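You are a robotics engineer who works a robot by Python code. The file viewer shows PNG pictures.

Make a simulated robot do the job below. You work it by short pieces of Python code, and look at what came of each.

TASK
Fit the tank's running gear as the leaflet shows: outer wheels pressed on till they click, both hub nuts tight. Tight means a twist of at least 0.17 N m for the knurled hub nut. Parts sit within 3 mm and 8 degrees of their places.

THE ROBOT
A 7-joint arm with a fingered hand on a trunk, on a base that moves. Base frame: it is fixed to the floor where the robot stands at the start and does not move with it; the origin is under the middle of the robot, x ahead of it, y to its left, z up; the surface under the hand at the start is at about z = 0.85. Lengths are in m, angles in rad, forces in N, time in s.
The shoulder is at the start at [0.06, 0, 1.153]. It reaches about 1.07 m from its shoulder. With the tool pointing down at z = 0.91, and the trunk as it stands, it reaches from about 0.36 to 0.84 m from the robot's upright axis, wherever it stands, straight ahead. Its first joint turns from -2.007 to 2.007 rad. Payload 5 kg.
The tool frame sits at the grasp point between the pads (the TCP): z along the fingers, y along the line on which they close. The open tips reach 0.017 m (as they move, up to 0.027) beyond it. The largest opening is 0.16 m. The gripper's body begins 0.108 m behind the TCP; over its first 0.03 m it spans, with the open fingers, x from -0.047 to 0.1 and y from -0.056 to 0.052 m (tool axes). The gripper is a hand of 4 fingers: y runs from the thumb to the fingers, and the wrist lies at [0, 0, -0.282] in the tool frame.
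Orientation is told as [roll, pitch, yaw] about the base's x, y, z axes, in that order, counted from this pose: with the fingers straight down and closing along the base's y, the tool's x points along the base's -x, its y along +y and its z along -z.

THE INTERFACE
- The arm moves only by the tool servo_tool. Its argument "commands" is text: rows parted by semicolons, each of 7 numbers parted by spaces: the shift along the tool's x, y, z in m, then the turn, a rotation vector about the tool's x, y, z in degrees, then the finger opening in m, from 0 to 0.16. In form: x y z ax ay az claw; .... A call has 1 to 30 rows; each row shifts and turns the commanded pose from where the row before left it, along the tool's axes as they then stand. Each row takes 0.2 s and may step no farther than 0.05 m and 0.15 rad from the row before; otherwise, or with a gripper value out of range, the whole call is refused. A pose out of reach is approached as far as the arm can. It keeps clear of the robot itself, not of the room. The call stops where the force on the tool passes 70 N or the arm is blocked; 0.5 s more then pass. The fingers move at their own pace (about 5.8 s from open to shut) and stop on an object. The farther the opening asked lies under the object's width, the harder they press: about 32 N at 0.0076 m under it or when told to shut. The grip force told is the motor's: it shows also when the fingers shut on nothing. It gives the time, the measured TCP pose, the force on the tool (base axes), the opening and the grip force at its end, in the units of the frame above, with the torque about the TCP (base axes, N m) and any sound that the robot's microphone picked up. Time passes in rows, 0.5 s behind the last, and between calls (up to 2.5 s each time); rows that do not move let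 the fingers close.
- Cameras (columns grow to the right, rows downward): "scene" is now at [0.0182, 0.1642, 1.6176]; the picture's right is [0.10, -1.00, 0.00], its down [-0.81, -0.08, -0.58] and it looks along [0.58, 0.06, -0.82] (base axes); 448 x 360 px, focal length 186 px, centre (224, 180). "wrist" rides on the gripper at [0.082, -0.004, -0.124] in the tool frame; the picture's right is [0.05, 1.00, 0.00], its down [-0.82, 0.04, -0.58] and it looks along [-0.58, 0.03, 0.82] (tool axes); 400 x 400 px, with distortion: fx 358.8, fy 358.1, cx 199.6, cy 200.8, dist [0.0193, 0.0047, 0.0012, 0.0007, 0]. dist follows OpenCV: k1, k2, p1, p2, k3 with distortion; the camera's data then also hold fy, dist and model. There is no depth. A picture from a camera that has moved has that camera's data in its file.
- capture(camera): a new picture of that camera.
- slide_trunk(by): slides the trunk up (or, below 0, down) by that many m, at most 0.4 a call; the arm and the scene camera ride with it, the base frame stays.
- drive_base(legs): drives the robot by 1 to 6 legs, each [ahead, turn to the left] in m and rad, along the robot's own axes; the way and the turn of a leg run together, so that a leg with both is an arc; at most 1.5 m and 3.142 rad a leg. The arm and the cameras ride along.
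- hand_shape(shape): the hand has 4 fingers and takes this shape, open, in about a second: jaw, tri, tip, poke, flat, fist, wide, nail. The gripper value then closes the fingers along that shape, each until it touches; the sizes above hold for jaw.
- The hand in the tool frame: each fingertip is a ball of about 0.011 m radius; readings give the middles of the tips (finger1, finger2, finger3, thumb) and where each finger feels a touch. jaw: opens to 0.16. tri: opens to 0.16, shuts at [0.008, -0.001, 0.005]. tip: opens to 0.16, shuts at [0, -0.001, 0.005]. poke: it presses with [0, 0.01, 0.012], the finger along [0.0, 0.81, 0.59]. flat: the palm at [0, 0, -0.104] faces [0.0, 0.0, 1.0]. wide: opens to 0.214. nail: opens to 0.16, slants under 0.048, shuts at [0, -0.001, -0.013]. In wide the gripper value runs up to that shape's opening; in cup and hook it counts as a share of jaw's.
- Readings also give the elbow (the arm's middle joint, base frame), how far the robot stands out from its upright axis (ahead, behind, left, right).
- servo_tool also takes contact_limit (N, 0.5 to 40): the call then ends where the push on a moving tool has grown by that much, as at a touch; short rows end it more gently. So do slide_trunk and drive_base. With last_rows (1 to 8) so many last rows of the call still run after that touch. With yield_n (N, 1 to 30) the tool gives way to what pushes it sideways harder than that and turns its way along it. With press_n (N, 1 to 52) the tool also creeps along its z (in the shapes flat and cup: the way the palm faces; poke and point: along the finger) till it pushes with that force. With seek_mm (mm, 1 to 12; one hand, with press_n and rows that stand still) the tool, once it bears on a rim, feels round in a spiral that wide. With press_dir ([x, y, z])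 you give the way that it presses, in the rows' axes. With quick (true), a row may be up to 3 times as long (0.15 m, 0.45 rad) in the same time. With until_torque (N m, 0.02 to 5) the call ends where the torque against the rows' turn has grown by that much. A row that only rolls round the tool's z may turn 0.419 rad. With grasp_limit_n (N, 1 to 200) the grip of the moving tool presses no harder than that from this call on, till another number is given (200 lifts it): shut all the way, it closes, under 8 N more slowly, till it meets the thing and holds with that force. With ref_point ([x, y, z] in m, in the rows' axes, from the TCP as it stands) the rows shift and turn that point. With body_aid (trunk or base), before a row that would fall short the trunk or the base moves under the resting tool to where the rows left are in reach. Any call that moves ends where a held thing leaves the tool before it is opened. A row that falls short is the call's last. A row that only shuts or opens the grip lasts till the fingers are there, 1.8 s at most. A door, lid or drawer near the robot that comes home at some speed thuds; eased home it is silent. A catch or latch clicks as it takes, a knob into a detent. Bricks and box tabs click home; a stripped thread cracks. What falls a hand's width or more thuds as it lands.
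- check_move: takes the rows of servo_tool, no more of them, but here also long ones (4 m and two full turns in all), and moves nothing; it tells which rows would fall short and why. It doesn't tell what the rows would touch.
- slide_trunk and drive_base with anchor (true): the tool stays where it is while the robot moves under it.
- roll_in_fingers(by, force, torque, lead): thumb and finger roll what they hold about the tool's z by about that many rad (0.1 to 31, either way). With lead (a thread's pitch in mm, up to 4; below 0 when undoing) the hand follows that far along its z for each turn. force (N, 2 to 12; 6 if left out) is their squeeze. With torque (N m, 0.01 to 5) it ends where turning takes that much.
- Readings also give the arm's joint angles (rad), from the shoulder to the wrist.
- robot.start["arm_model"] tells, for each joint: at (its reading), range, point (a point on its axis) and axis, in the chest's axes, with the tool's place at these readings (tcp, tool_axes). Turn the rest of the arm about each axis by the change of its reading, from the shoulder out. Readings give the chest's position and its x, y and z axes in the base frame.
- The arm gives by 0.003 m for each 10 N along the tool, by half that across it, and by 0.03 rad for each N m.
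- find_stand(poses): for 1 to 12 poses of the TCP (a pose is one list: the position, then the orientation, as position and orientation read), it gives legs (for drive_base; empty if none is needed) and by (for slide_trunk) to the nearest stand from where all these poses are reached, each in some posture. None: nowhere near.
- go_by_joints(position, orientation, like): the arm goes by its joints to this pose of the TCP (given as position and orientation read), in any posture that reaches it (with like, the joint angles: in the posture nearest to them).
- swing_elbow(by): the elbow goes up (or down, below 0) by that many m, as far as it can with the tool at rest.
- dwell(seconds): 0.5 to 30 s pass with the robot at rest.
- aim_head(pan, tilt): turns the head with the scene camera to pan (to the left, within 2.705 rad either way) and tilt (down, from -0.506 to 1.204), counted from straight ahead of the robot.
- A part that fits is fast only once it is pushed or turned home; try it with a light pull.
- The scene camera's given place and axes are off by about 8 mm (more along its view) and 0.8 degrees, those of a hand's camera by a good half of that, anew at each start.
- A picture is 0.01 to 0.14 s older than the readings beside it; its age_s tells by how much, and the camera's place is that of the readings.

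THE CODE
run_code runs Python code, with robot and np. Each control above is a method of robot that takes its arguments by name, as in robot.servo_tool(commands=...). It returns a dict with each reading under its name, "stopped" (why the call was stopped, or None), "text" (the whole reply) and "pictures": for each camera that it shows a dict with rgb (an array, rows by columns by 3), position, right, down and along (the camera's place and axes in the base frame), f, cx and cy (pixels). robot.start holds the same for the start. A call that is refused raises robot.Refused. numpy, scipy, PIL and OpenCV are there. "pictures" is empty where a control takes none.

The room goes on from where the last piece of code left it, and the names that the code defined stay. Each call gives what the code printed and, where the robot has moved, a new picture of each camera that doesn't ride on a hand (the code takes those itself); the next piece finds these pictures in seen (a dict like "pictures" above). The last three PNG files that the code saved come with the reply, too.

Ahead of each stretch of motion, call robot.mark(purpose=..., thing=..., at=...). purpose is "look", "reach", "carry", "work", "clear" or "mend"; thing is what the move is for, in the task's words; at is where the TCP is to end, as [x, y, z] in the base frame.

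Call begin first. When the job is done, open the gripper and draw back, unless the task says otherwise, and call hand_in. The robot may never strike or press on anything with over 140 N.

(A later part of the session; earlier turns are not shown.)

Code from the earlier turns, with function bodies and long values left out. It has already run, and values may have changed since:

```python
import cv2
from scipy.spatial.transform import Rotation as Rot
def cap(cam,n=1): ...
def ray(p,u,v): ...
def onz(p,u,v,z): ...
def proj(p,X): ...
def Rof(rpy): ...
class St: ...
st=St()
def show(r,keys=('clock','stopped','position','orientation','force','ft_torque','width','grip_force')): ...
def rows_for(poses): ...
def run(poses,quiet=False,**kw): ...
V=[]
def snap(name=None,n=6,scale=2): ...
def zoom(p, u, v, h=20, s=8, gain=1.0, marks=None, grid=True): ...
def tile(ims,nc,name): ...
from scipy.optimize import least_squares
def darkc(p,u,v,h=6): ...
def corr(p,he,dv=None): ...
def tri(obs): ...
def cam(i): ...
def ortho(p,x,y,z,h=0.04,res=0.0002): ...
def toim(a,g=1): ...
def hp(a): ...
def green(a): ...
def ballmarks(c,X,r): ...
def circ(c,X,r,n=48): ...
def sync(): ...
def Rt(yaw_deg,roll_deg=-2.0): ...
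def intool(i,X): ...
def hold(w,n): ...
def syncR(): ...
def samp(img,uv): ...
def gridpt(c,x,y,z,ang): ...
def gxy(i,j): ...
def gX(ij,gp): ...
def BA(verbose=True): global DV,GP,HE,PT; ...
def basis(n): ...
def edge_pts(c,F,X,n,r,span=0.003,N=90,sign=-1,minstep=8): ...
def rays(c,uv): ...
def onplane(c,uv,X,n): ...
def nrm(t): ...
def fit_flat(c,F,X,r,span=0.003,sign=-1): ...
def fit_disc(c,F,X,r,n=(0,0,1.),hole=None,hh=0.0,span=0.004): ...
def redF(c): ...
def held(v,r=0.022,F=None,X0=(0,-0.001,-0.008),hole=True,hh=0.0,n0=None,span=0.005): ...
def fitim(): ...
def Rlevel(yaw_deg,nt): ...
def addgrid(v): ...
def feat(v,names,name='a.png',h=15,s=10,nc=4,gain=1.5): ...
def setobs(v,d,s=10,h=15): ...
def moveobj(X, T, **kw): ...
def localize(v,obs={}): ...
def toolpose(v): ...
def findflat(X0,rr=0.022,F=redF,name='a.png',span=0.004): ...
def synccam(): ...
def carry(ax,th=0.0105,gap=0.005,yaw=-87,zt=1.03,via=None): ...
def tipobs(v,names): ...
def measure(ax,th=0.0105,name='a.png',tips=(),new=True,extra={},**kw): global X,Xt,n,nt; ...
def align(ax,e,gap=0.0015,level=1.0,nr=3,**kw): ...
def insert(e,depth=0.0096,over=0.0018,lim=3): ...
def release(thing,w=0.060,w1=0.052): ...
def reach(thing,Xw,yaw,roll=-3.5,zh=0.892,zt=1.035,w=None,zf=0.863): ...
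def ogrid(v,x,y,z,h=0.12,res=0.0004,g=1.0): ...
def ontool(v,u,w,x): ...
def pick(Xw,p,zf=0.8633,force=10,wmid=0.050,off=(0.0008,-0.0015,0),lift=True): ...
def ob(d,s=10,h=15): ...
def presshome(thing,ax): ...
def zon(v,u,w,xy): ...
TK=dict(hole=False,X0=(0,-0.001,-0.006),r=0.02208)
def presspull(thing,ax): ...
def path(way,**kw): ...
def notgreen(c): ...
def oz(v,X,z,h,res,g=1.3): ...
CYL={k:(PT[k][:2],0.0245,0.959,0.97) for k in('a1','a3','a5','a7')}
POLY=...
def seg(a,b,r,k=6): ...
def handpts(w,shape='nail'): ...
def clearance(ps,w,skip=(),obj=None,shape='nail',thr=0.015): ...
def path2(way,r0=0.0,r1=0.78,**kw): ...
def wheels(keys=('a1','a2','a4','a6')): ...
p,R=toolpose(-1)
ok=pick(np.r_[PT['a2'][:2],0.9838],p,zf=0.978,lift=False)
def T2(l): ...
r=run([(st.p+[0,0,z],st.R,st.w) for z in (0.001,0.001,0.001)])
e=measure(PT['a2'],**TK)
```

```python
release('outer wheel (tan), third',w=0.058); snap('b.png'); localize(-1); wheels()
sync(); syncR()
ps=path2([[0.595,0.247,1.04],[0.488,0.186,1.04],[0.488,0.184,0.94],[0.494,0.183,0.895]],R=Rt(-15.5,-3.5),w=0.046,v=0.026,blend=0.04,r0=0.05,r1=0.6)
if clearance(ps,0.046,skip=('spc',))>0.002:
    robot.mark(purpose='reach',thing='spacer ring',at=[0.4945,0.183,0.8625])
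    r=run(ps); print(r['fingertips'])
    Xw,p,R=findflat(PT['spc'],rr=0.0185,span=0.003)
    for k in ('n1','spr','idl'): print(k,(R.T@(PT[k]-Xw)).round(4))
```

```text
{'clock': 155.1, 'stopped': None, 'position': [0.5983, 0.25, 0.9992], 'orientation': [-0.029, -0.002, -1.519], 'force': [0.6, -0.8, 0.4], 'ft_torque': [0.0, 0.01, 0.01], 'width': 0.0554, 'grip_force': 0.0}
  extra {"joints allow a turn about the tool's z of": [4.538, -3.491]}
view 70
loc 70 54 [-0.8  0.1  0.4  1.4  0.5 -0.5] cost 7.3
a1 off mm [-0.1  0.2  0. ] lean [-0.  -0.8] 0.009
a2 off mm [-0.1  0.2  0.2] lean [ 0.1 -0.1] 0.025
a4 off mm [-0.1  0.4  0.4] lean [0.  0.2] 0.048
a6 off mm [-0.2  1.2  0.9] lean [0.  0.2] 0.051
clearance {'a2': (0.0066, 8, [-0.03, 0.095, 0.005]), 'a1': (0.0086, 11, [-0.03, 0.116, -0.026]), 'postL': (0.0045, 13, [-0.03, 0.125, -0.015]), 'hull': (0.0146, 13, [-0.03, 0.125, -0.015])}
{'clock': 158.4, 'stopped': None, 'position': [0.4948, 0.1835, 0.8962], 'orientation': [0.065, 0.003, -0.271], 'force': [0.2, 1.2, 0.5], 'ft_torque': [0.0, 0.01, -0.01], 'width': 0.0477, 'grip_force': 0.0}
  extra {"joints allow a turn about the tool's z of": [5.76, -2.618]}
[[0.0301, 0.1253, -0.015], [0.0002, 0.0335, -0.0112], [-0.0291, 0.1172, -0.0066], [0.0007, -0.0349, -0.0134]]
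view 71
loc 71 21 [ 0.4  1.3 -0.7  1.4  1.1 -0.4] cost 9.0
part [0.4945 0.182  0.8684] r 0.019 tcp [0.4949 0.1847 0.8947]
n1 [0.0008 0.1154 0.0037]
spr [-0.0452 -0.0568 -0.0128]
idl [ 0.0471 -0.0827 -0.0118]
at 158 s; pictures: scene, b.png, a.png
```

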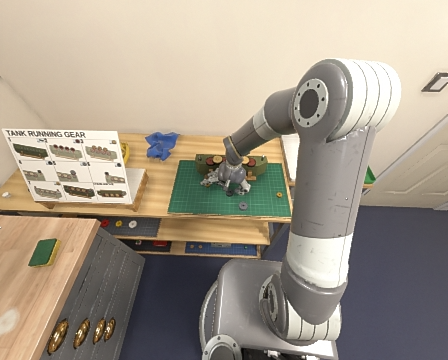

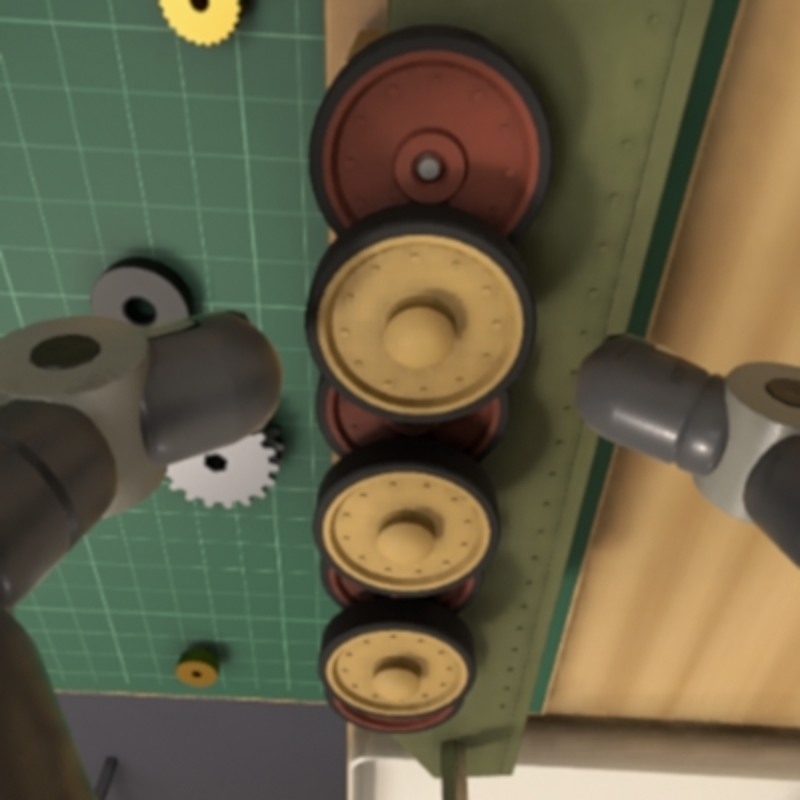

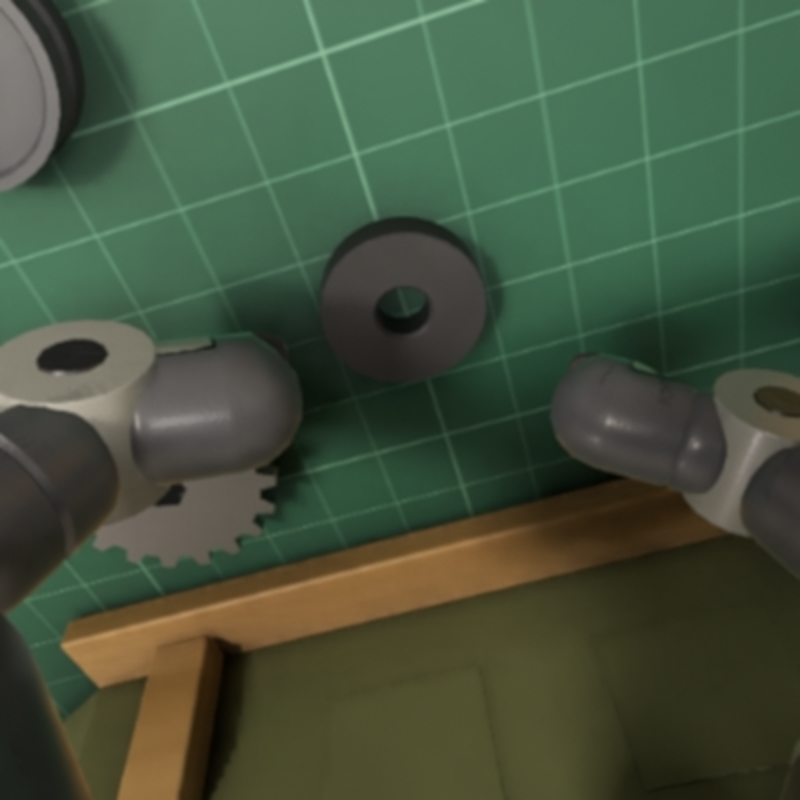

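```python
ok=pick(Xw,p,zf=0.8622,wmid=0.046,off=(0.0003,-0.001,0),force=9)
def grayF(c): f=c['fl']; return np.clip(2.2*f[:,:,0]-1.2*np.maximum(f[:,:,1],f[:,:,0]),0,255)
for v in (63,71):
    c=cam(v); print([(z,np.round(np.r_[fit_flat(c,grayF(c),np.r_[Xw[:2],z],0.0185)],4)) for z in (0.8674,0.8684,0.8694)])
for v in (56,58,64):
    c=cam(v); print([(z,np.round(np.r_[fit_flat(c,grayF(c),np.r_[Xw[:2],z],0.0185)],4)) for z in (0.8674,0.8684,0.8694)])
```

```text
{'clock': 160.5, 'stopped': None, 'position': [0.4945, 0.1819, 0.8624], 'orientation': [0.065, 0.003, -0.273], 'force': [0.9, 0.3, 1.1], 'ft_torque': [-0.01, 0.03, 0.0], 'width': 0.0477, 'grip_force': 0.0}
  extra {"joints allow a turn about the tool's z of": [5.76, -2.618]}
[[0.0301, 0.1253, -0.015], [0.0002, 0.0335, -0.0112], [-0.0301, 0.1243, -0.0147], [0.0007, -0.0349, -0.0134]]
view 72
{'clock': 162.2, 'stopped': None, 'position': [0.4936, 0.1807, 0.8631], 'orientation': [0.067, 0.003, -0.271], 'force': [1.3, 0.7, 3.5], 'ft_torque': [0.01, -0.02, -0.02], 'width': 0.0304, 'grip_force': 4.7}
  extra {'mean force': [0.1, 0.06, 0.73], 'touch': [None, [0.0, 0.0173, -0.0053], None, [0.0016, -0.0191, -0.0089]], "joints allow a turn about the tool's z of": [5.76, -2.618]}
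[[0.0298, 0.1112, -0.0054], [0.0002, 0.0241, -0.0118], [-0.03, 0.1104, -0.0051], [0.0, -0.0287, -0.0139]]
{'clock': 163.5, 'stopped': None, 'position': [0.4946, 0.1823, 0.8811], 'orientation': [0.065, 0.003, -0.273], 'force': [0.0, 0.9, 0.5], 'ft_torque': [0.03, 0.03, 0.0], 'width': 0.0271, 'grip_force': 8.8}
  extra {'touch': [None, [-0.0036, 0.016, -0.0019], None, [0.0036, -0.0188, -0.0022]], "joints allow a turn about the tool's z of": [5.76, -2.618]}
[[0.0301, 0.0984, 0.0026], [-0.0009, 0.0234, -0.0107], [-0.0301, 0.097, 0.0033], [-0.0003, -0.0279, -0.0133]]
view 73
[(0.8674, array([0.495 , 0.182 , 0.8674, 0.0191])), (0.8684, array([0.4945, 0.182 , 0.8684, 0.019 ])), (0.8694, array([0.4939, 0.182 , 0.8694, 0.0189]))]
[(0.8674, array([0.4951, 0.1819, 0.8674, 0.0192])), (0.8684, array([0.4945, 0.182 , 0.8684, 0.0191])), (0.8694, array([0.494 , 0.182 , 0.8694, 0.0189]))]
[(0.8674, array([0.4953, 0.18  , 0.8674, 0.0192])), (0.8684, array([0.4947, 0.1813, 0.8684, 0.0191])), (0.8694, array([0.494 , 0.1826, 0.8694, 0.019 ]))]
[(0.8674, array([0.4953, 0.1798, 0.8674, 0.0192])), (0.8684, array([0.4946, 0.1812, 0.8684, 0.0191])), (0.8694, array([0.4939, 0.1825, 0.8694, 0.0189]))]
[(0.8674, array([0.4938, 0.1813, 0.8674, 0.019 ])), (0.8684, array([0.4942, 0.1818, 0.8684, 0.019 ])), (0.8694, array([0.4946, 0.1824, 0.8694, 0.0189]))]
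at 163 s; pictures: scene, b.png, a.png
```

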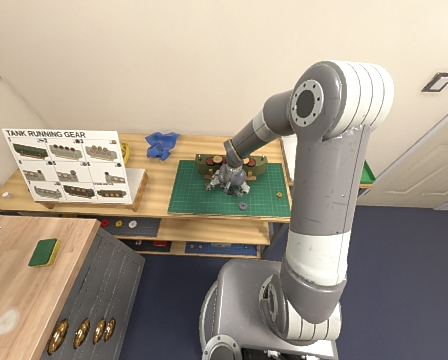

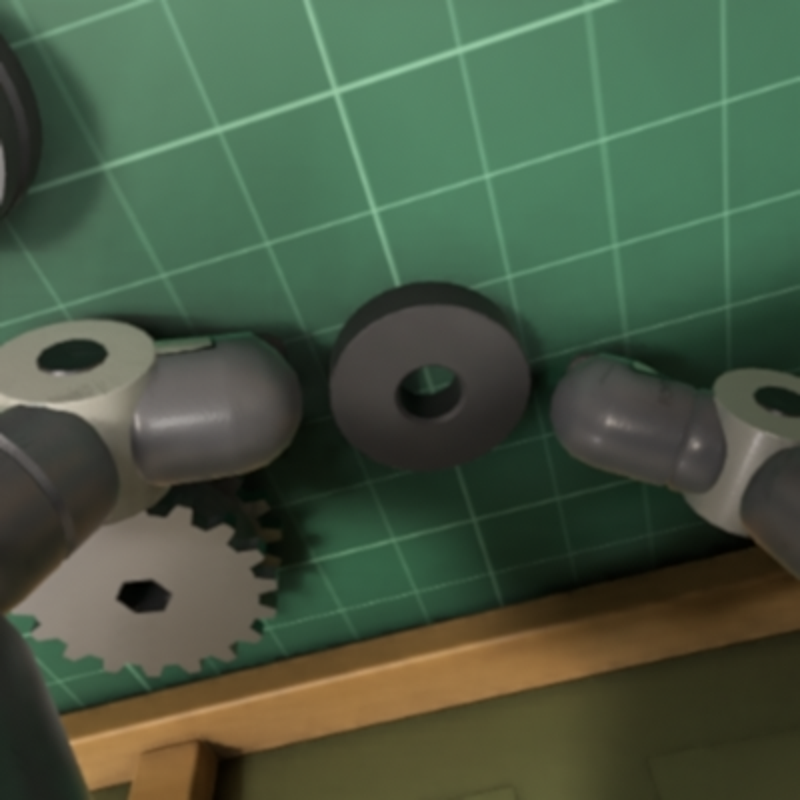

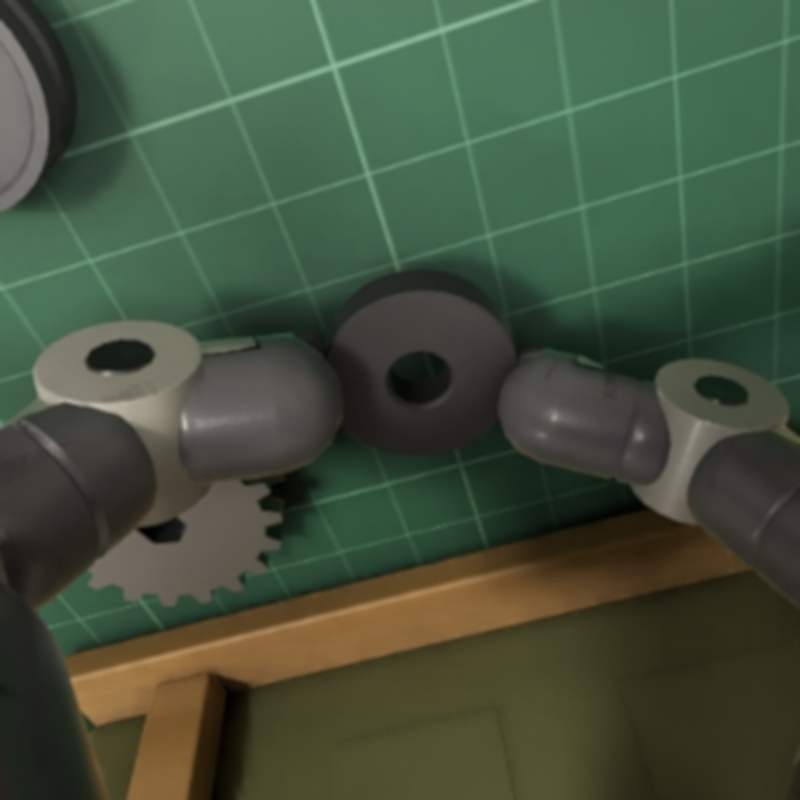

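```python
SK=dict(hole=False,X0=(0,-0.001,-0.003),r=0.019,F=grayF,span=0.003)
localize(-1); X,n,Xt,nt=held(-1,**SK); fitim().save('b.png')
p,R=toolpose(-1); print('cam-derived tool coords',(R.T@(X-p)).round(4))
for v in (44,45):
    X_,_,_,_=held(v,**TK); p_,R_=toolpose(v); print((R_.T@(X_-p_)).round(4))
r=robot.dwell(seconds=1); st.last=r; show(r); print(r['fingertips']); snap(); localize(-1); X,n,Xt,nt=held(-1,**SK)
p,R=toolpose(-1); print('cam-derived tool coords',(R.T@(X-p)).round(4))
```

```text
loc 73 18 [-0.1  0.8  0.4 -0.1  0.4 -0.6] cost 8.9
view -1 X [0.4934 0.181  0.8846] lean x,y deg [-1.1 -1. ] tool [ 0.0005 -0.0021 -0.0033] [0.9 2.4] err mm 0.062 65
cam-derived tool coords [ 0.0006 -0.0015 -0.003 ]
view 44 X [ 0.6722 -0.0402  0.8876] lean x,y deg [0.2 0. ] tool [-0.0014 -0.0001 -0.0034] [-0.1  3.6] err mm 0.046 90
[-0.0003 -0.0017 -0.003 ]
view 45 X [0.6039 0.1272 0.9956] lean x,y deg [-0.8 -0.2] tool [-0.0009 -0.0034 -0.0023] [0.1 2.5] err mm 0.04 90
[-0.0003 -0.0021 -0.0029]
{'clock': 164.5, 'stopped': None, 'position': [0.4945, 0.1823, 0.881], 'orientation': [0.065, 0.003, -0.273], 'force': [0.4, 0.5, -0.4], 'ft_torque': [0.0, -0.01, 0.02], 'width': 0.0272, 'grip_force': 9.8}
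  extra {'mean force': [-0.01, 0.03, -0.32], 'touch': [None, [-0.0042, 0.0173, -0.0025], None, [0.004, -0.0186, -0.0028]]}
[[0.0293, 0.0944, 0.004], [-0.0009, 0.0234, -0.0107], [-0.0294, 0.0957, 0.0037], [-0.0003, -0.0279, -0.0133]]
view 74
loc 74 19 [-0.   0.8  0.5 -0.1  0.4 -0.6] cost 9.1
view -1 X [0.4938 0.181  0.8841] lean x,y deg [-1.7 -1.1] tool [ 0.0001 -0.0021 -0.0027] [1.6 2.2] err mm 0.045 65
cam-derived tool coords [ 0.0002 -0.0015 -0.0024]
at 164 s; pictures: scene, b.png
```

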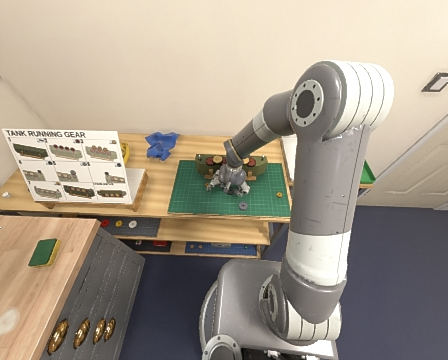

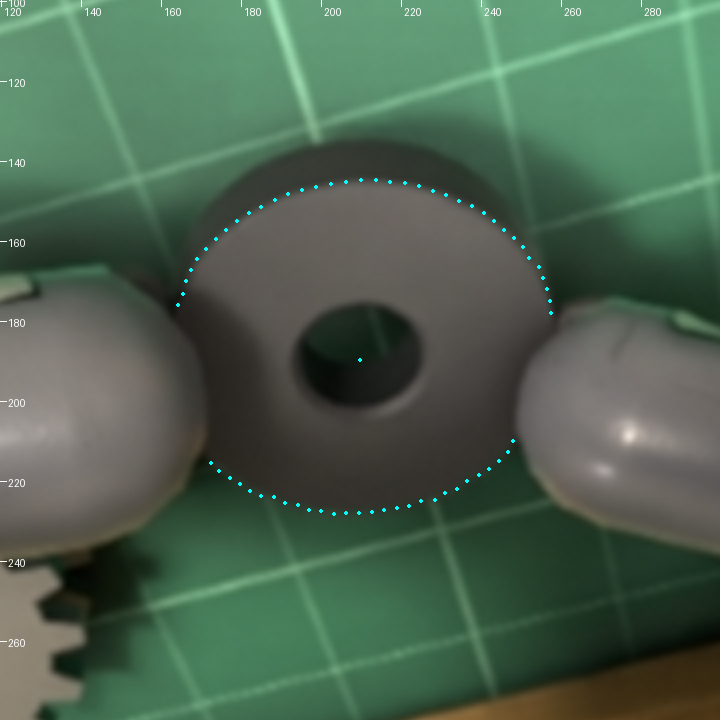

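```python
a=V[73]['fl'][140:230,172:248,0].astype(np.float32); b=V[74]['fl'][140:230,172:248,0].astype(np.float32)
print(cv2.findTransformECC(a,b,np.eye(2,3,dtype=np.float32),cv2.MOTION_TRANSLATION))
tile([zoom(V[v],209,185,60,5,2) for v in (73,74)],2,'a.png')
def plan_carry(ax,th,gap,yaw,way,r0=0.35,r1=0.8,zt=1.045,v=0.026):
    synccam(); xt=st.R.T@(X-st.p); ntt=st.R.T@n
    R=Rlevel(yaw,ntt); T=ax+[0,0,th+gap]-R@xt
    return path2(way+[np.r_[T[:2],zt],T],R=R,v=v,blend=0.04,r0=r0,r1=r1)
ps=plan_carry(PT['sR'],0.0094,0.005,-70,[[0.486,0.183,0.93],[0.487,0.18,1.045]]); print(len(ps))
clearance(ps,0.028,skip=('spc',),obj=(0.019,0.007))
```

```text
(0.9998074721618759, array([[ 1.        ,  0.        , -0.0577337 ],
       [ 0.        ,  1.        , -0.00800243]], dtype=float32))
19
clearance {'spr': (0.0124, 0, [0.0, -0.051, -0.019]), 'n1': (0.0125, 0, [0.03, 0.095, 0.005]), 'hull': (0.0142, 0, [-0.03, 0.125, -0.015]), 'cradle': (0.0074, 0, [-0.03, 0.095, 0.005]), 'postL': (0.0039, 0, [-0.03, 0.125, -0.015]), 'a1': (0.0104, 3, [-0.03, 0.125, -0.015]), 'sR': (0.0119, 18, [-0.0, -0.019, 0.007])}
at 164 s; pictures: a.png
```

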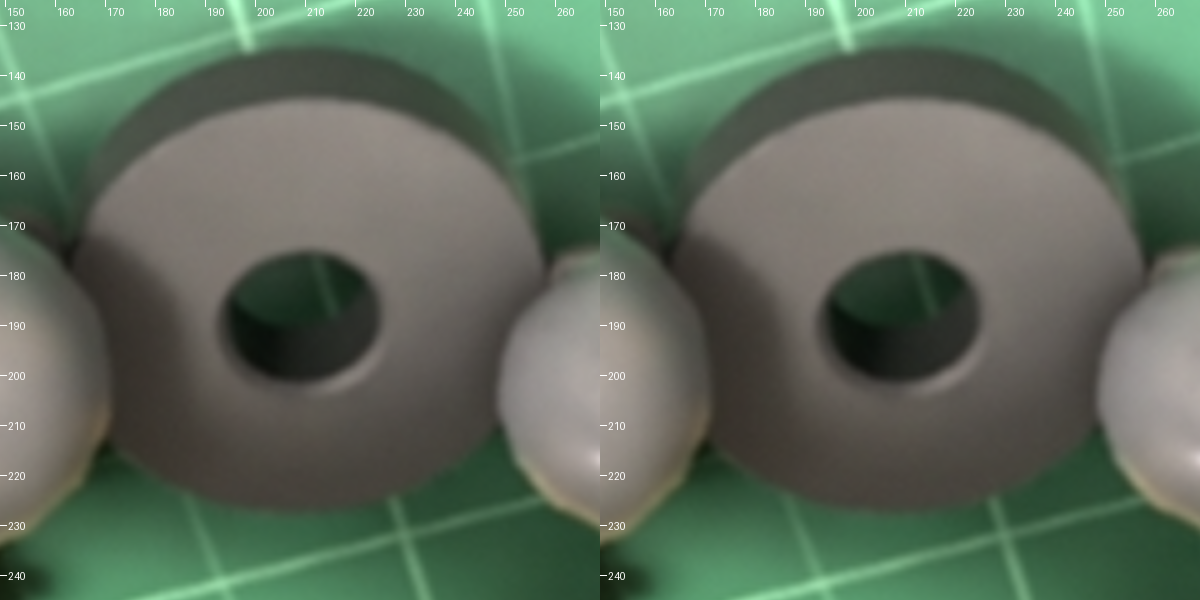

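```python
robot.mark(purpose='carry',thing='spacer ring',at=[0.637,0.041,0.963])
r=run(ps); print(r['fingertips']); snap('a.png'); localize(-1)
def carried(v0,X0,n0):
    c0,c1=cam(v0),cam(-1); C0=np.stack([c0['right'],c0['down'],c0['along']],1); C1=np.stack([c1['right'],c1['down'],c1['along']],1)
    return c1['position']+C1@C0.T@(X0-c0['position']),C1@C0.T@n0
X73,n73,_,_=held(73,**SK)
X,n=carried(73,X73,n73); print(X,n,(X-n*0.0094-PT['sR'])*1000)
c=cam(-1); zoom(c,209,190,70,6,1.6,np.r_[circ(c,X,0.019),circ(c,X,0.0065,16)]).save('b.png')
```

```text
{'clock': 168.7, 'stopped': None, 'position': [0.6382, 0.0402, 1.0056], 'orientation': [0.038, 0.029, -1.219], 'force': [0.2, 0.7, 0.6], 'ft_torque': [-0.01, 0.01, -0.03], 'width': 0.0272, 'grip_force': 8.9}
  extra {'touch': [None, [-0.0041, 0.017, -0.002], None, [0.0036, -0.0188, -0.0026]], "joints allow a turn about the tool's z of": [5.411, -2.793]}
[[0.0301, 0.0938, 0.0051], [-0.0009, 0.0234, -0.0107], [-0.0301, 0.0945, 0.0053], [-0.0003, -0.0279, -0.0133]]
view 75
loc 75 21 [-1.2  0.7 -0.2  1.3  1.9 -0.5] cost 6.8
view 73 X [0.4934 0.181  0.8846] lean x,y deg [-1.1 -1. ] tool [ 0.0005 -0.0021 -0.0033] [0.9 2.4] err mm 0.062 65
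[0.63558843 0.0401089  1.00728653] [ 0.01050157 -0.00938703  0.9999008 ] [-0.26340674 -0.2381312   4.94234549]
at 169 s; pictures: scene, a.png, b.png
```

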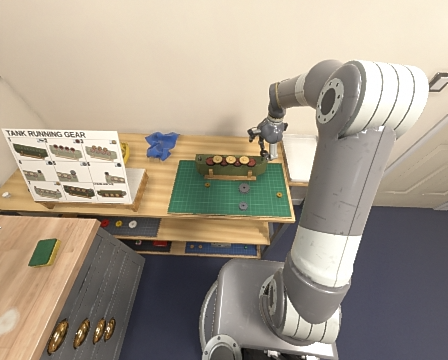

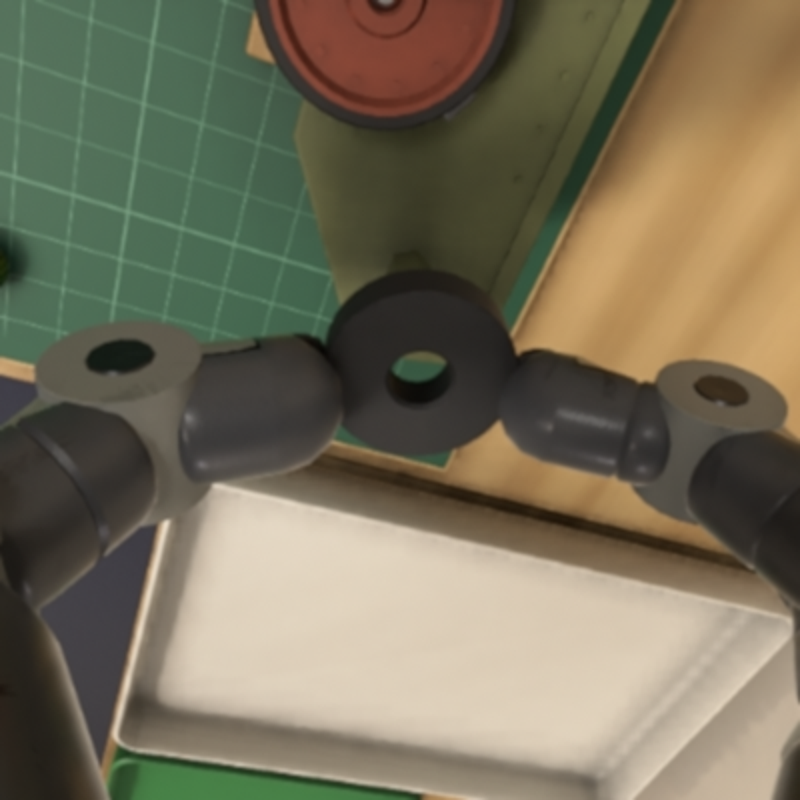

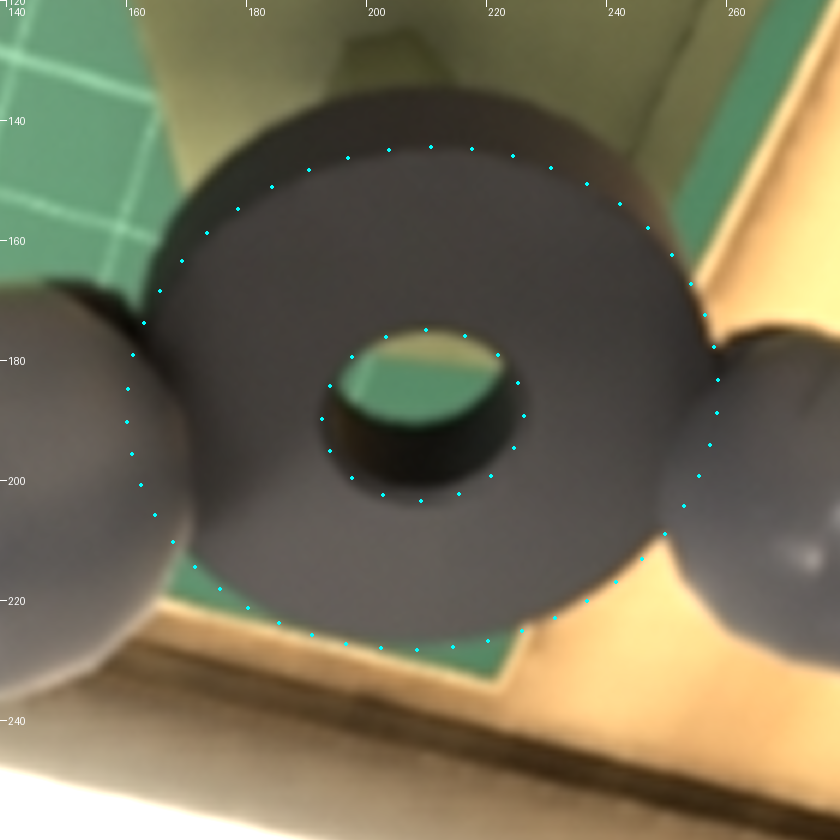

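```python
r=run(path([st.p+[0.0002,0.0002,-0.0135]],v=0.004),contact_limit=3)
snap('a.png'); localize(-1); X,n=carried(73,X73,n73); print(X,n,(X-n*0.0094-PT['sR'])*1000)
c=cam(-1); zoom(c,209,190,50,8,1.6,np.r_[circ(c,X,0.019),circ(c,X,0.0065,16),circ(c,PT['sR'],0.0023,8)]).save('b.png')
```

```text
{'clock': 170.1, 'stopped': None, 'position': [0.6369, 0.0408, 0.9922], 'orientation': [0.038, 0.029, -1.219], 'force': [-0.6, 0.0, -0.5], 'ft_torque': [0.01, 0.01, -0.01], 'width': 0.0272, 'grip_force': 9.3}
  extra {'touch': [None, [-0.0042, 0.0166, -0.0019], None, [0.0033, -0.0189, -0.0022]], "joints allow a turn about the tool's z of": [5.411, -2.793]}
view 76
loc 76 20 [-0.7  0.2  0.1  0.3  1.5 -0.9] cost 4.9
[0.63487411 0.04024035 0.99468676] [ 0.00772356 -0.01023252  0.99991782] [-0.95160754 -0.09872921 -7.6575881 ]
at 170 s; pictures: scene, a.png, b.png
```

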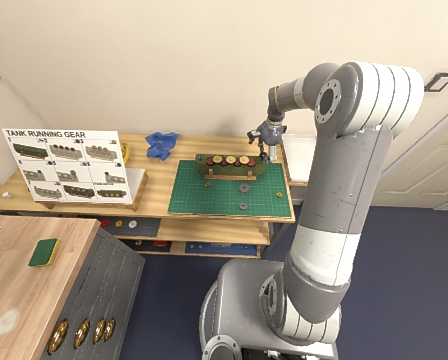

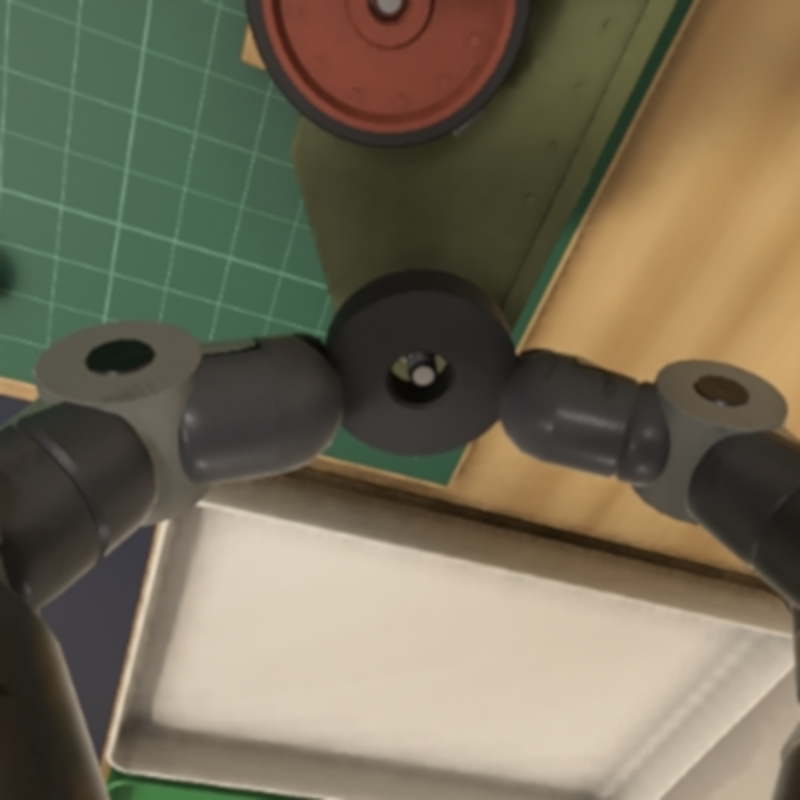

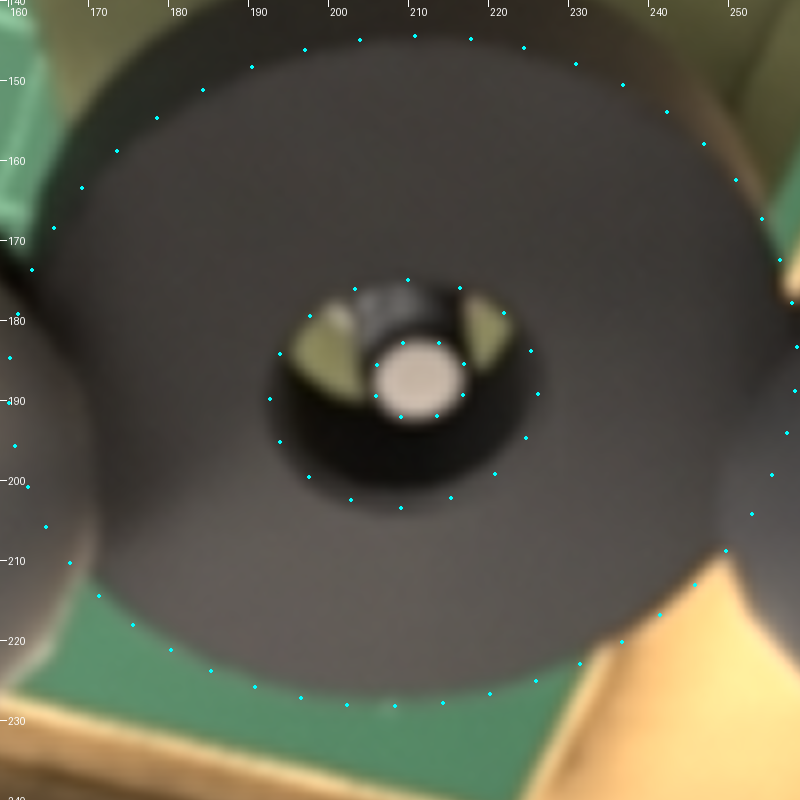

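```python
P=st.p+[0.001,-0.0002,0]
r=run([(P-[0,0,z],st.R,st.w) for z in (0.0005,0.002,0.004,0.006,0.009,0.013,0.017,0.021,0.025,0.028,0.030,0.032)],contact_limit=3.5)
snap('a.png'); localize(-1); X,n=carried(73,X73,n73); print(X,n,(X-n*0.0094-PT['sR'])*1000)
c=cam(-1); zoom(c,209,190,60,7,1.6,np.r_[circ(c,X,0.019),circ(c,X,0.0065,16),circ(c,PT['sR'],0.0023,8)]).save('b.png')
```

```text
{'clock': 173.3, 'stopped': "stopped in row 12: the force on the tool changed by as much as was asked; the commanded pose now lies on the row's line, as far along as the tool got", 'position': [0.6382, 0.0418, 0.9616], 'orientation': [0.039, 0.029, -1.218], 'force': [-0.1, -0.5, 0.6], 'ft_torque': [-0.01, -0.01, 0.01], 'width': 0.0273, 'grip_force': 8.9}
  extra {'touch': [None, [-0.0032, 0.0171, -0.0021], None, [0.0034, -0.0193, -0.0027]], "joints allow a turn about the tool's z of": [5.236, -2.793], 'stopped in row 12': "the force on the tool changed by as much as was asked; the commanded pose now lies on the row's line, as far along as the tool got"}
view 77
loc 77 13 [-0.3  0.2 -0.6  0.7  0.  -0. ] cost 2.8
[0.63613042 0.04007555 0.96431633] [ 0.00698889 -0.008731    0.99993746] [  0.31160658  -0.2776461  -38.02820124]
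at 173 s; pictures: scene, a.png, b.png
```

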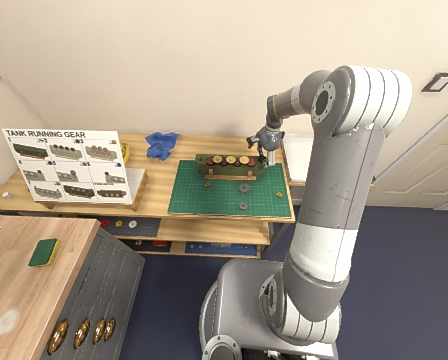

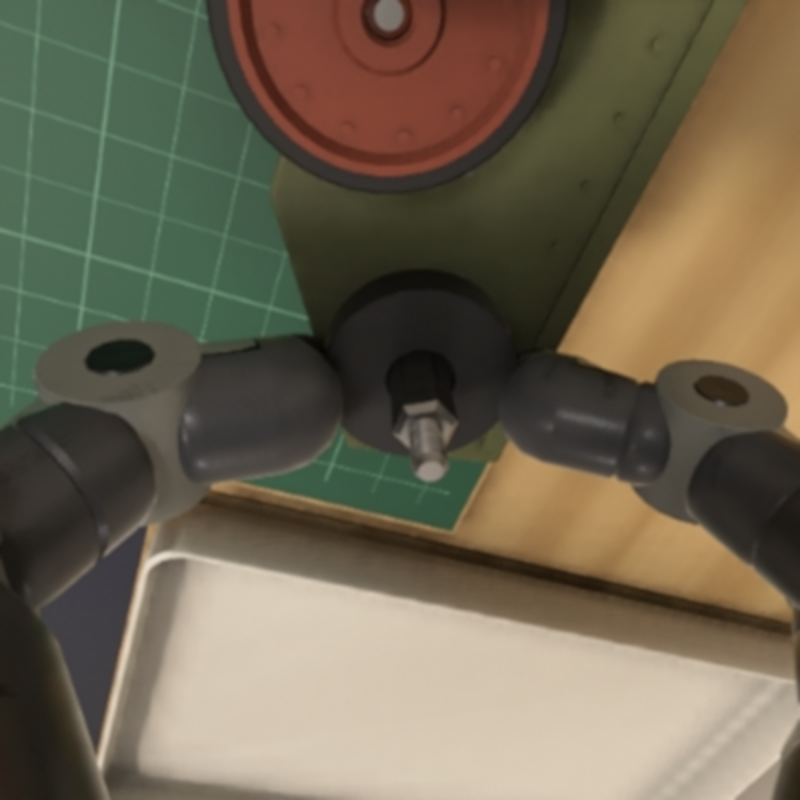

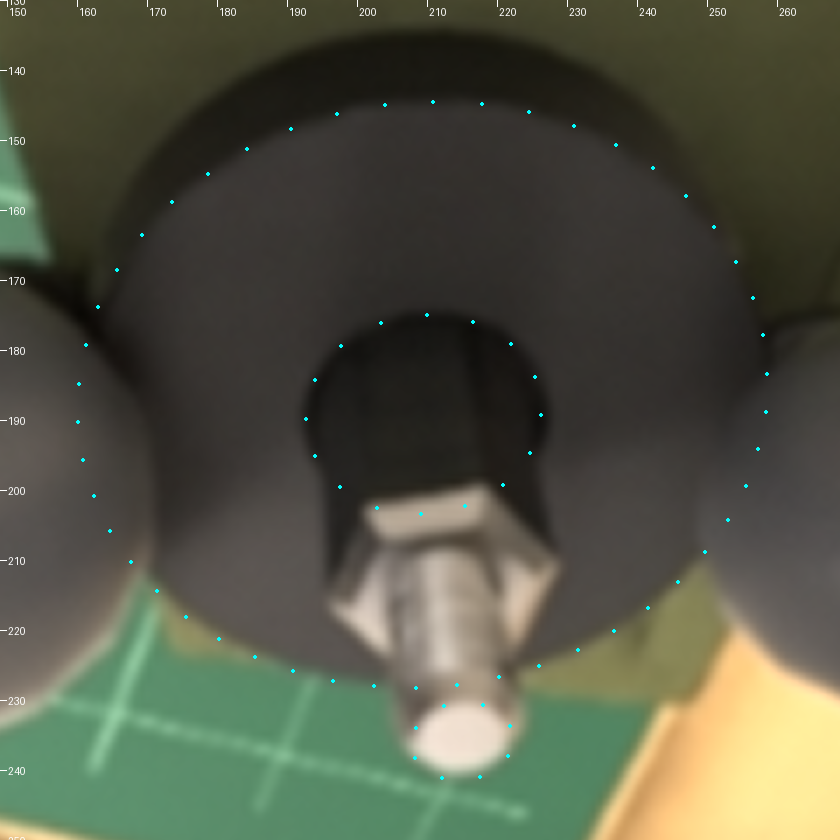

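```python
c=cam(77); vv=np.array([onz(c,u,v,0.9808) for u,v in [(201,201.6),(218.5,199.1),(229,210.8),(195.5,216.3)]]); d=vv[:,:2]-(vv[2,:2]+vv[3,:2])/2
print((vv[2]+vv[3])/2,np.degrees(np.arctan2(d[:,1],d[:,0])),np.linalg.norm(d,axis=1))
def harm(c,F,X,n,r0,r1,k):
    a,b,n=basis(np.array(n,float)); t=np.linspace(0,2*np.pi,360,endpoint=False); rr=np.linspace(r0,r1,12)
    D=np.cos(t)[:,None]*a+np.sin(t)[:,None]*b
    S=samp(F,proj(c,(X+D[:,None,:]*rr[None,:,None]).reshape(-1,3)).reshape(360,12,2)).mean(1)
    return (S*np.exp(1j*k*t)).mean()
def hexang(c,X,n): return np.degrees(np.angle(-harm(c,redF(c),X,n,0.0045,0.0062,6)))/6%60
for v in (40,41,45,47):
    c=cam(v); H=onz(c,*darkc(c,*proj(c,PT['spr'])[0],16),0.8774); print(v,H.round(4),'hex vertex',hexang(c,H,[0,0,1]).round(1),'tooth',(np.degrees(np.angle(harm(c,redF(c),H,[0,0,1],0.0245,0.027,20)))/20%18).round(1))
release('spacer ring',w=0.05,w1=0.042)
CYL.pop('spc'); CYL['spacer']=(PT['sR'][:2],0.019,0.955,0.9645)
sync(); syncR()
ps=path2([[0.634,0.042,1.04],[0.514,0.113,1.04],[0.516,0.115,0.94],[0.522,0.116,0.905]],R=Rt(9.8,-2),w=0.066,v=0.025,blend=0.04,r0=0.1,r1=0.65)
if clearance(ps,0.066,skip=('spr','spacer'))>0.004:
    robot.mark(purpose='reach',thing='drive sprocket',at=[0.5225,0.116,0.866])
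    r=run(ps); print(r['fingertips']); snap('a.png'); localize(-1); c=cam(-1)
    Xw=onz(c,*darkc(c,*proj(c,PT['spr'])[0],20),0.8774); p,R=toolpose(-1); print(Xw,p,hexang(c,Xw,[0,0,1]))
```

```text
[0.63574178 0.04045958 0.9808    ] [ 150.29802724   94.44903635   32.7767242  -147.2232758 ] [0.00645579 0.00631452 0.00589312 0.00589312]
40 [0.5229 0.1145 0.8774] hex vertex 20.5 tooth 6.4
41 [0.5228 0.1146 0.8774] hex vertex 21.0 tooth 6.3
45 [0.5229 0.1144 0.8774] hex vertex 20.6 tooth 3.0
47 [0.5229 0.1145 0.8774] hex vertex 20.3 tooth 2.8
{'clock': 174.5, 'stopped': None, 'position': [0.6393, 0.0402, 0.9827], 'orientation': [0.039, 0.029, -1.218], 'force': [1.1, 0.6, 0.2], 'ft_torque': [-0.02, 0.02, 0.01], 'width': 0.0495, 'grip_force': 0.1}
  extra {"joints allow a turn about the tool's z of": [5.411, -2.793]}
clearance {}
{'clock': 178.0, 'stopped': None, 'position': [0.5196, 0.116, 0.9043], 'orientation': [0.032, 0.002, 0.171], 'force': [-0.5, -0.1, -0.5], 'ft_torque': [-0.01, 0.0, -0.03], 'width': 0.066, 'grip_force': 0.1}
  extra {"joints allow a turn about the tool's z of": [6.283, -1.92]}
[[0.0299, 0.1249, -0.0157], [0.0001, 0.0431, 0.0015], [-0.0298, 0.1246, -0.0151], [-0.0005, -0.0445, 0.0004]]
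view 78
loc 78 19 [ 0.7  0.2  0.6  0.3  0.2 -1. ] cost 5.3
[0.52265981 0.11432666 0.8774    ] [0.52044601 0.11731824 0.90386705] 19.458450072575314
at 178 s; pictures: scene, a.png
```

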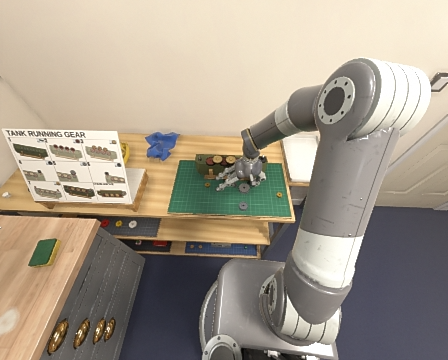

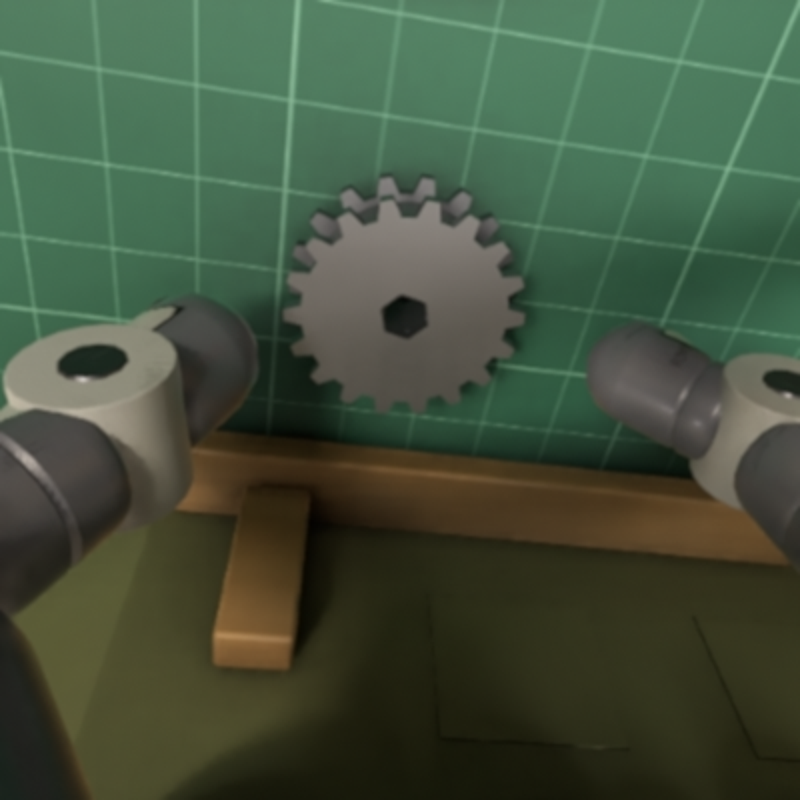

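```python
synccam(); R=Rt(0.5,-2); T=Xw-R@np.array([0.0005,-0.001,0])
ps=path2([np.r_[T[:2],0.896],np.r_[T[:2],0.879]],R=R,v=0.008,r0=-0.3,r1=0.7)
ps+=[(np.r_[T[:2],z],R,w) for z,w in ((0.877,0.056),(0.874,0.056),(0.871,0.056),(0.869,0.056),(0.868,0.056))]
if clearance(ps,0.066,skip=('spr',))>0.004:
    r=run(ps,contact_limit=12); print(r['fingertips']); snap('b.png')
    r=run([(st.p-[0,0,0.001],R,0.0),(st.p-[0,0,0.002],R,0.0),(st.p-[0,0,0.002],R,0.0)],grasp_limit_n=10); print(r['fingertips']); snap('a.png')
```

```text
clearance {'a4': (0.0116, 2, [-0.03, 0.068, -0.078]), 'cradle': (0.0025, 6, [-0.03, 0.095, 0.005]), 'a3': (0.0139, 1, [-0.03, 0.087, -0.057]), 'a5': (0.0128, 8, [-0.03, 0.046, -0.097]), 'a6': (0.0107, 8, [-0.03, 0.0, -0.124])}
at 178 s; pictures: none, as the robot has not moved
```

```python
r=run(ps,contact_limit=12); print(r['fingertips']); snap('b.png')
if not r['stopped']:
    r=run([(st.p-[0,0,0.001],R,0.0),(st.p-[0,0,0.002],R,0.0),(st.p-[0,0,0.002],R,0.0)],grasp_limit_n=10); print(r['fingertips']); snap('a.png')
```

```text
{'clock': 180.7, 'stopped': None, 'position': [0.5239, 0.114, 0.8675], 'orientation': [0.034, 0.0, 0.008], 'force': [-0.6, 0.6, 1.0], 'ft_torque': [-0.04, -0.03, -0.01], 'width': 0.0551, 'grip_force': 0.0}
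  extra {'touch': [None, None, None, [-0.0015, -0.0361, 0.0045]], "joints allow a turn about the tool's z of": [6.109, -2.094]}
[[0.0302, 0.124, -0.0141], [0.0, 0.0382, -0.0067], [-0.0307, 0.1165, -0.0073], [-0.0002, -0.0408, -0.0077]]
view 79
{'clock': 181.8, 'stopped': None, 'position': [0.5232, 0.1147, 0.8666], 'orientation': [0.036, 0.001, 0.01], 'force': [-0.1, -0.1, -0.3], 'ft_torque': [-0.04, 0.04, 0.02], 'width': 0.0469, 'grip_force': 10.0}
  extra {'touch': [None, [0.0005, 0.0248, -0.011], None, [0.0014, -0.0264, -0.01]], "joints allow a turn about the tool's z of": [6.109, -2.094]}
[[0.0298, 0.1149, -0.0064], [-0.0003, 0.0334, -0.011], [-0.0299, 0.1081, -0.0009], [-0.0001, -0.0366, -0.0095]]
view 80
at 182 s; pictures: scene, b.png, a.png
```

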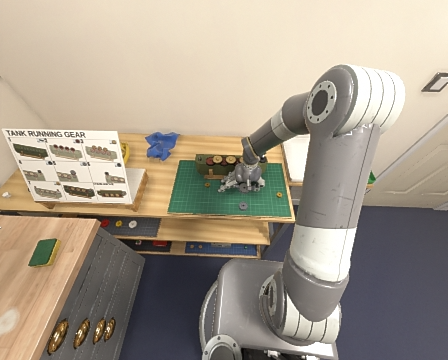

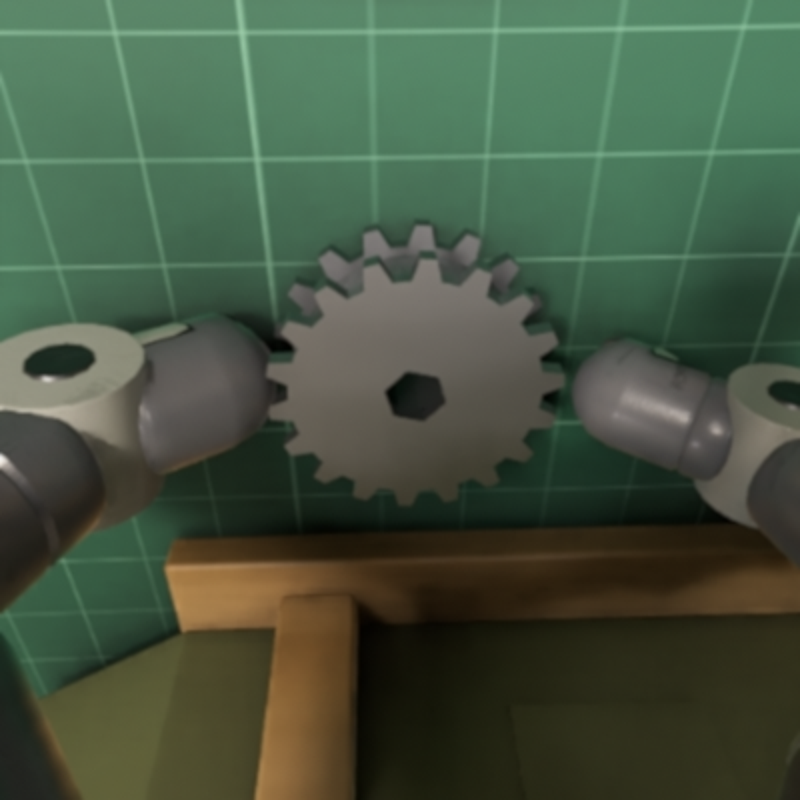

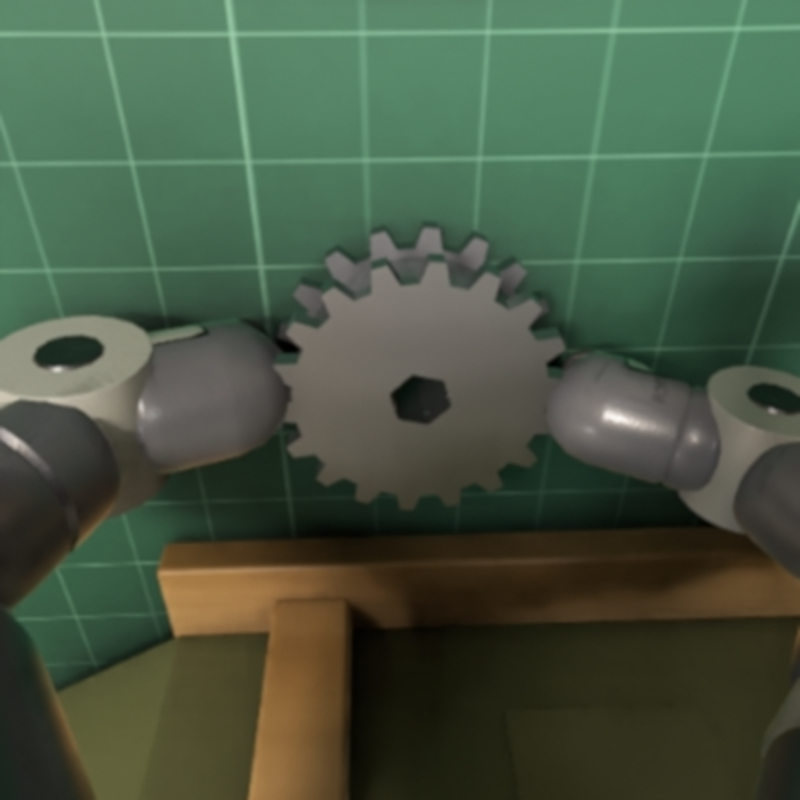

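```python
r=run(path([st.p+[-0.002,0,0.02]],v=0.008)); print(r['fingertips']); snap('a.png'); localize(-1)
c=cam(47); C0=np.array([0.5229,0.1145,0.8774]); res=0.0001
o=ortho(c,*C0,0.032,res)[:,:,0]; m=(o>150).astype(np.uint8)
cs,_=cv2.findContours(m,cv2.RETR_LIST,cv2.CHAIN_APPROX_NONE); cs=sorted(cs,key=len)[-2:]
mb=cv2.GaussianBlur(m.astype(np.float32),(0,0),3); gy,gx=np.gradient(mb); TP=[];TN=[]
for cc in cs:
    for (u,v) in cc[::6,0]:
        TP.append([-(v-319.5)*res,-(u-319.5)*res,0]); g=np.array([gy[v,u],gx[v,u],0]); TN.append(g/np.linalg.norm(g))
TP=np.array(TP); TN=np.array(TN); TP=TP+TN*0.00015
def fit_spr(v,X,Rm):
    from scipy.ndimage import gaussian_filter1d
    c=cam(v); F=redF(c)
    for span in (0.002,0.002,0.0015,0.001,0.0008,0.0008):
        s_=np.arange(-span,span+1e-9,0.00005); P=X+(TP[:,None,:]+TN[:,None,:]*s_[None,:,None])@Rm.T
        uv=proj(c,P.reshape(-1,3)).reshape(len(TP),len(s_),2); G=-gaussian_filter1d(samp(F,uv),4,axis=1,order=1,mode='nearest')
        k=G.argmax(1); ok=(k>1)&(k<len(s_)-2)&(G.max(1)>0.5); U=uv[np.arange(len(TP)),k][ok]
        def f(x):
            R_=Rot.from_rotvec(x[3:]).as_matrix()@Rm; L=(onplane(c,U,X+x[:3],R_[:,2])-X-x[:3])@R_
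            return ((L-TP[ok])*TN[ok]).sum(1)
        s=least_squares(f,np.zeros(6),loss='cauchy',f_scale=span/4,x_scale=[.001]*3+[.03]*3); X=X+s.x[:3]; Rm=Rot.from_rotvec(s.x[3:]).as_matrix()@Rm
    print('spr',v,X.round(4),'lean',np.degrees(Rm[:2,2]).round(1),'turn',np.degrees(np.arctan2(Rm[1,0],Rm[0,0])).round(1),ok.sum(),len(TP),np.median(abs(s.fun)).round(5),'hex',hexang(c,X,Rm[:,2]).round(1))
    st.fit=(c,proj(c,X+TP@Rm.T),X,Rm[:,2],0); return X,Rm
fit_spr(78,C0,np.eye(3)); localize(80); Xs,Rs=fit_spr(80,onz(cam(80),210.5,199.3,0.8778),np.eye(3))
c=cam(-1); Xs,Rs=fit_spr(-1,onz(c,*darkc(c,211,199,22),Xs[2]+0.02),Rs); VS=len(V)-1; fitim().save('b.png')
```

```text
{'clock': 183.1, 'stopped': None, 'position': [0.5218, 0.1131, 0.8854], 'orientation': [0.039, 0.002, 0.007], 'force': [0.0, 0.0, -0.6], 'ft_torque': [0.0, 0.02, 0.01], 'width': 0.045, 'grip_force': 9.6}
  extra {'touch': [None, [-0.0042, 0.0257, -0.0011], None, [0.0038, -0.0276, -0.003]], "joints allow a turn about the tool's z of": [6.109, -2.094]}
[[0.0298, 0.097, 0.0037], [0.0007, 0.0322, -0.0112], [-0.0297, 0.1007, 0.0023], [0.0002, -0.0356, -0.0132]]
view 81
loc 81 15 [ 1.4  0.3  1.  -0.1 -0.1  0.2] cost 7.8
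spr 78 [0.5234 0.1147 0.8764] lean [-0.   0.5] turn -0.1 414 418 0.0001 hex 19.4
loc 80 10 [-0.2  0.3  0.1  0.7  0.5 -0.5] cost 1.8
spr 80 [0.5236 0.1137 0.8763] lean [-0.2 -0. ] turn -2.0 377 418 0.0001 hex 18.3
spr -1 [0.5213 0.116  0.8941] lean [-3.7 12.9] turn -3.4 369 418 0.00015 hex 16.1
at 183 s; pictures: scene, a.png, b.png
```

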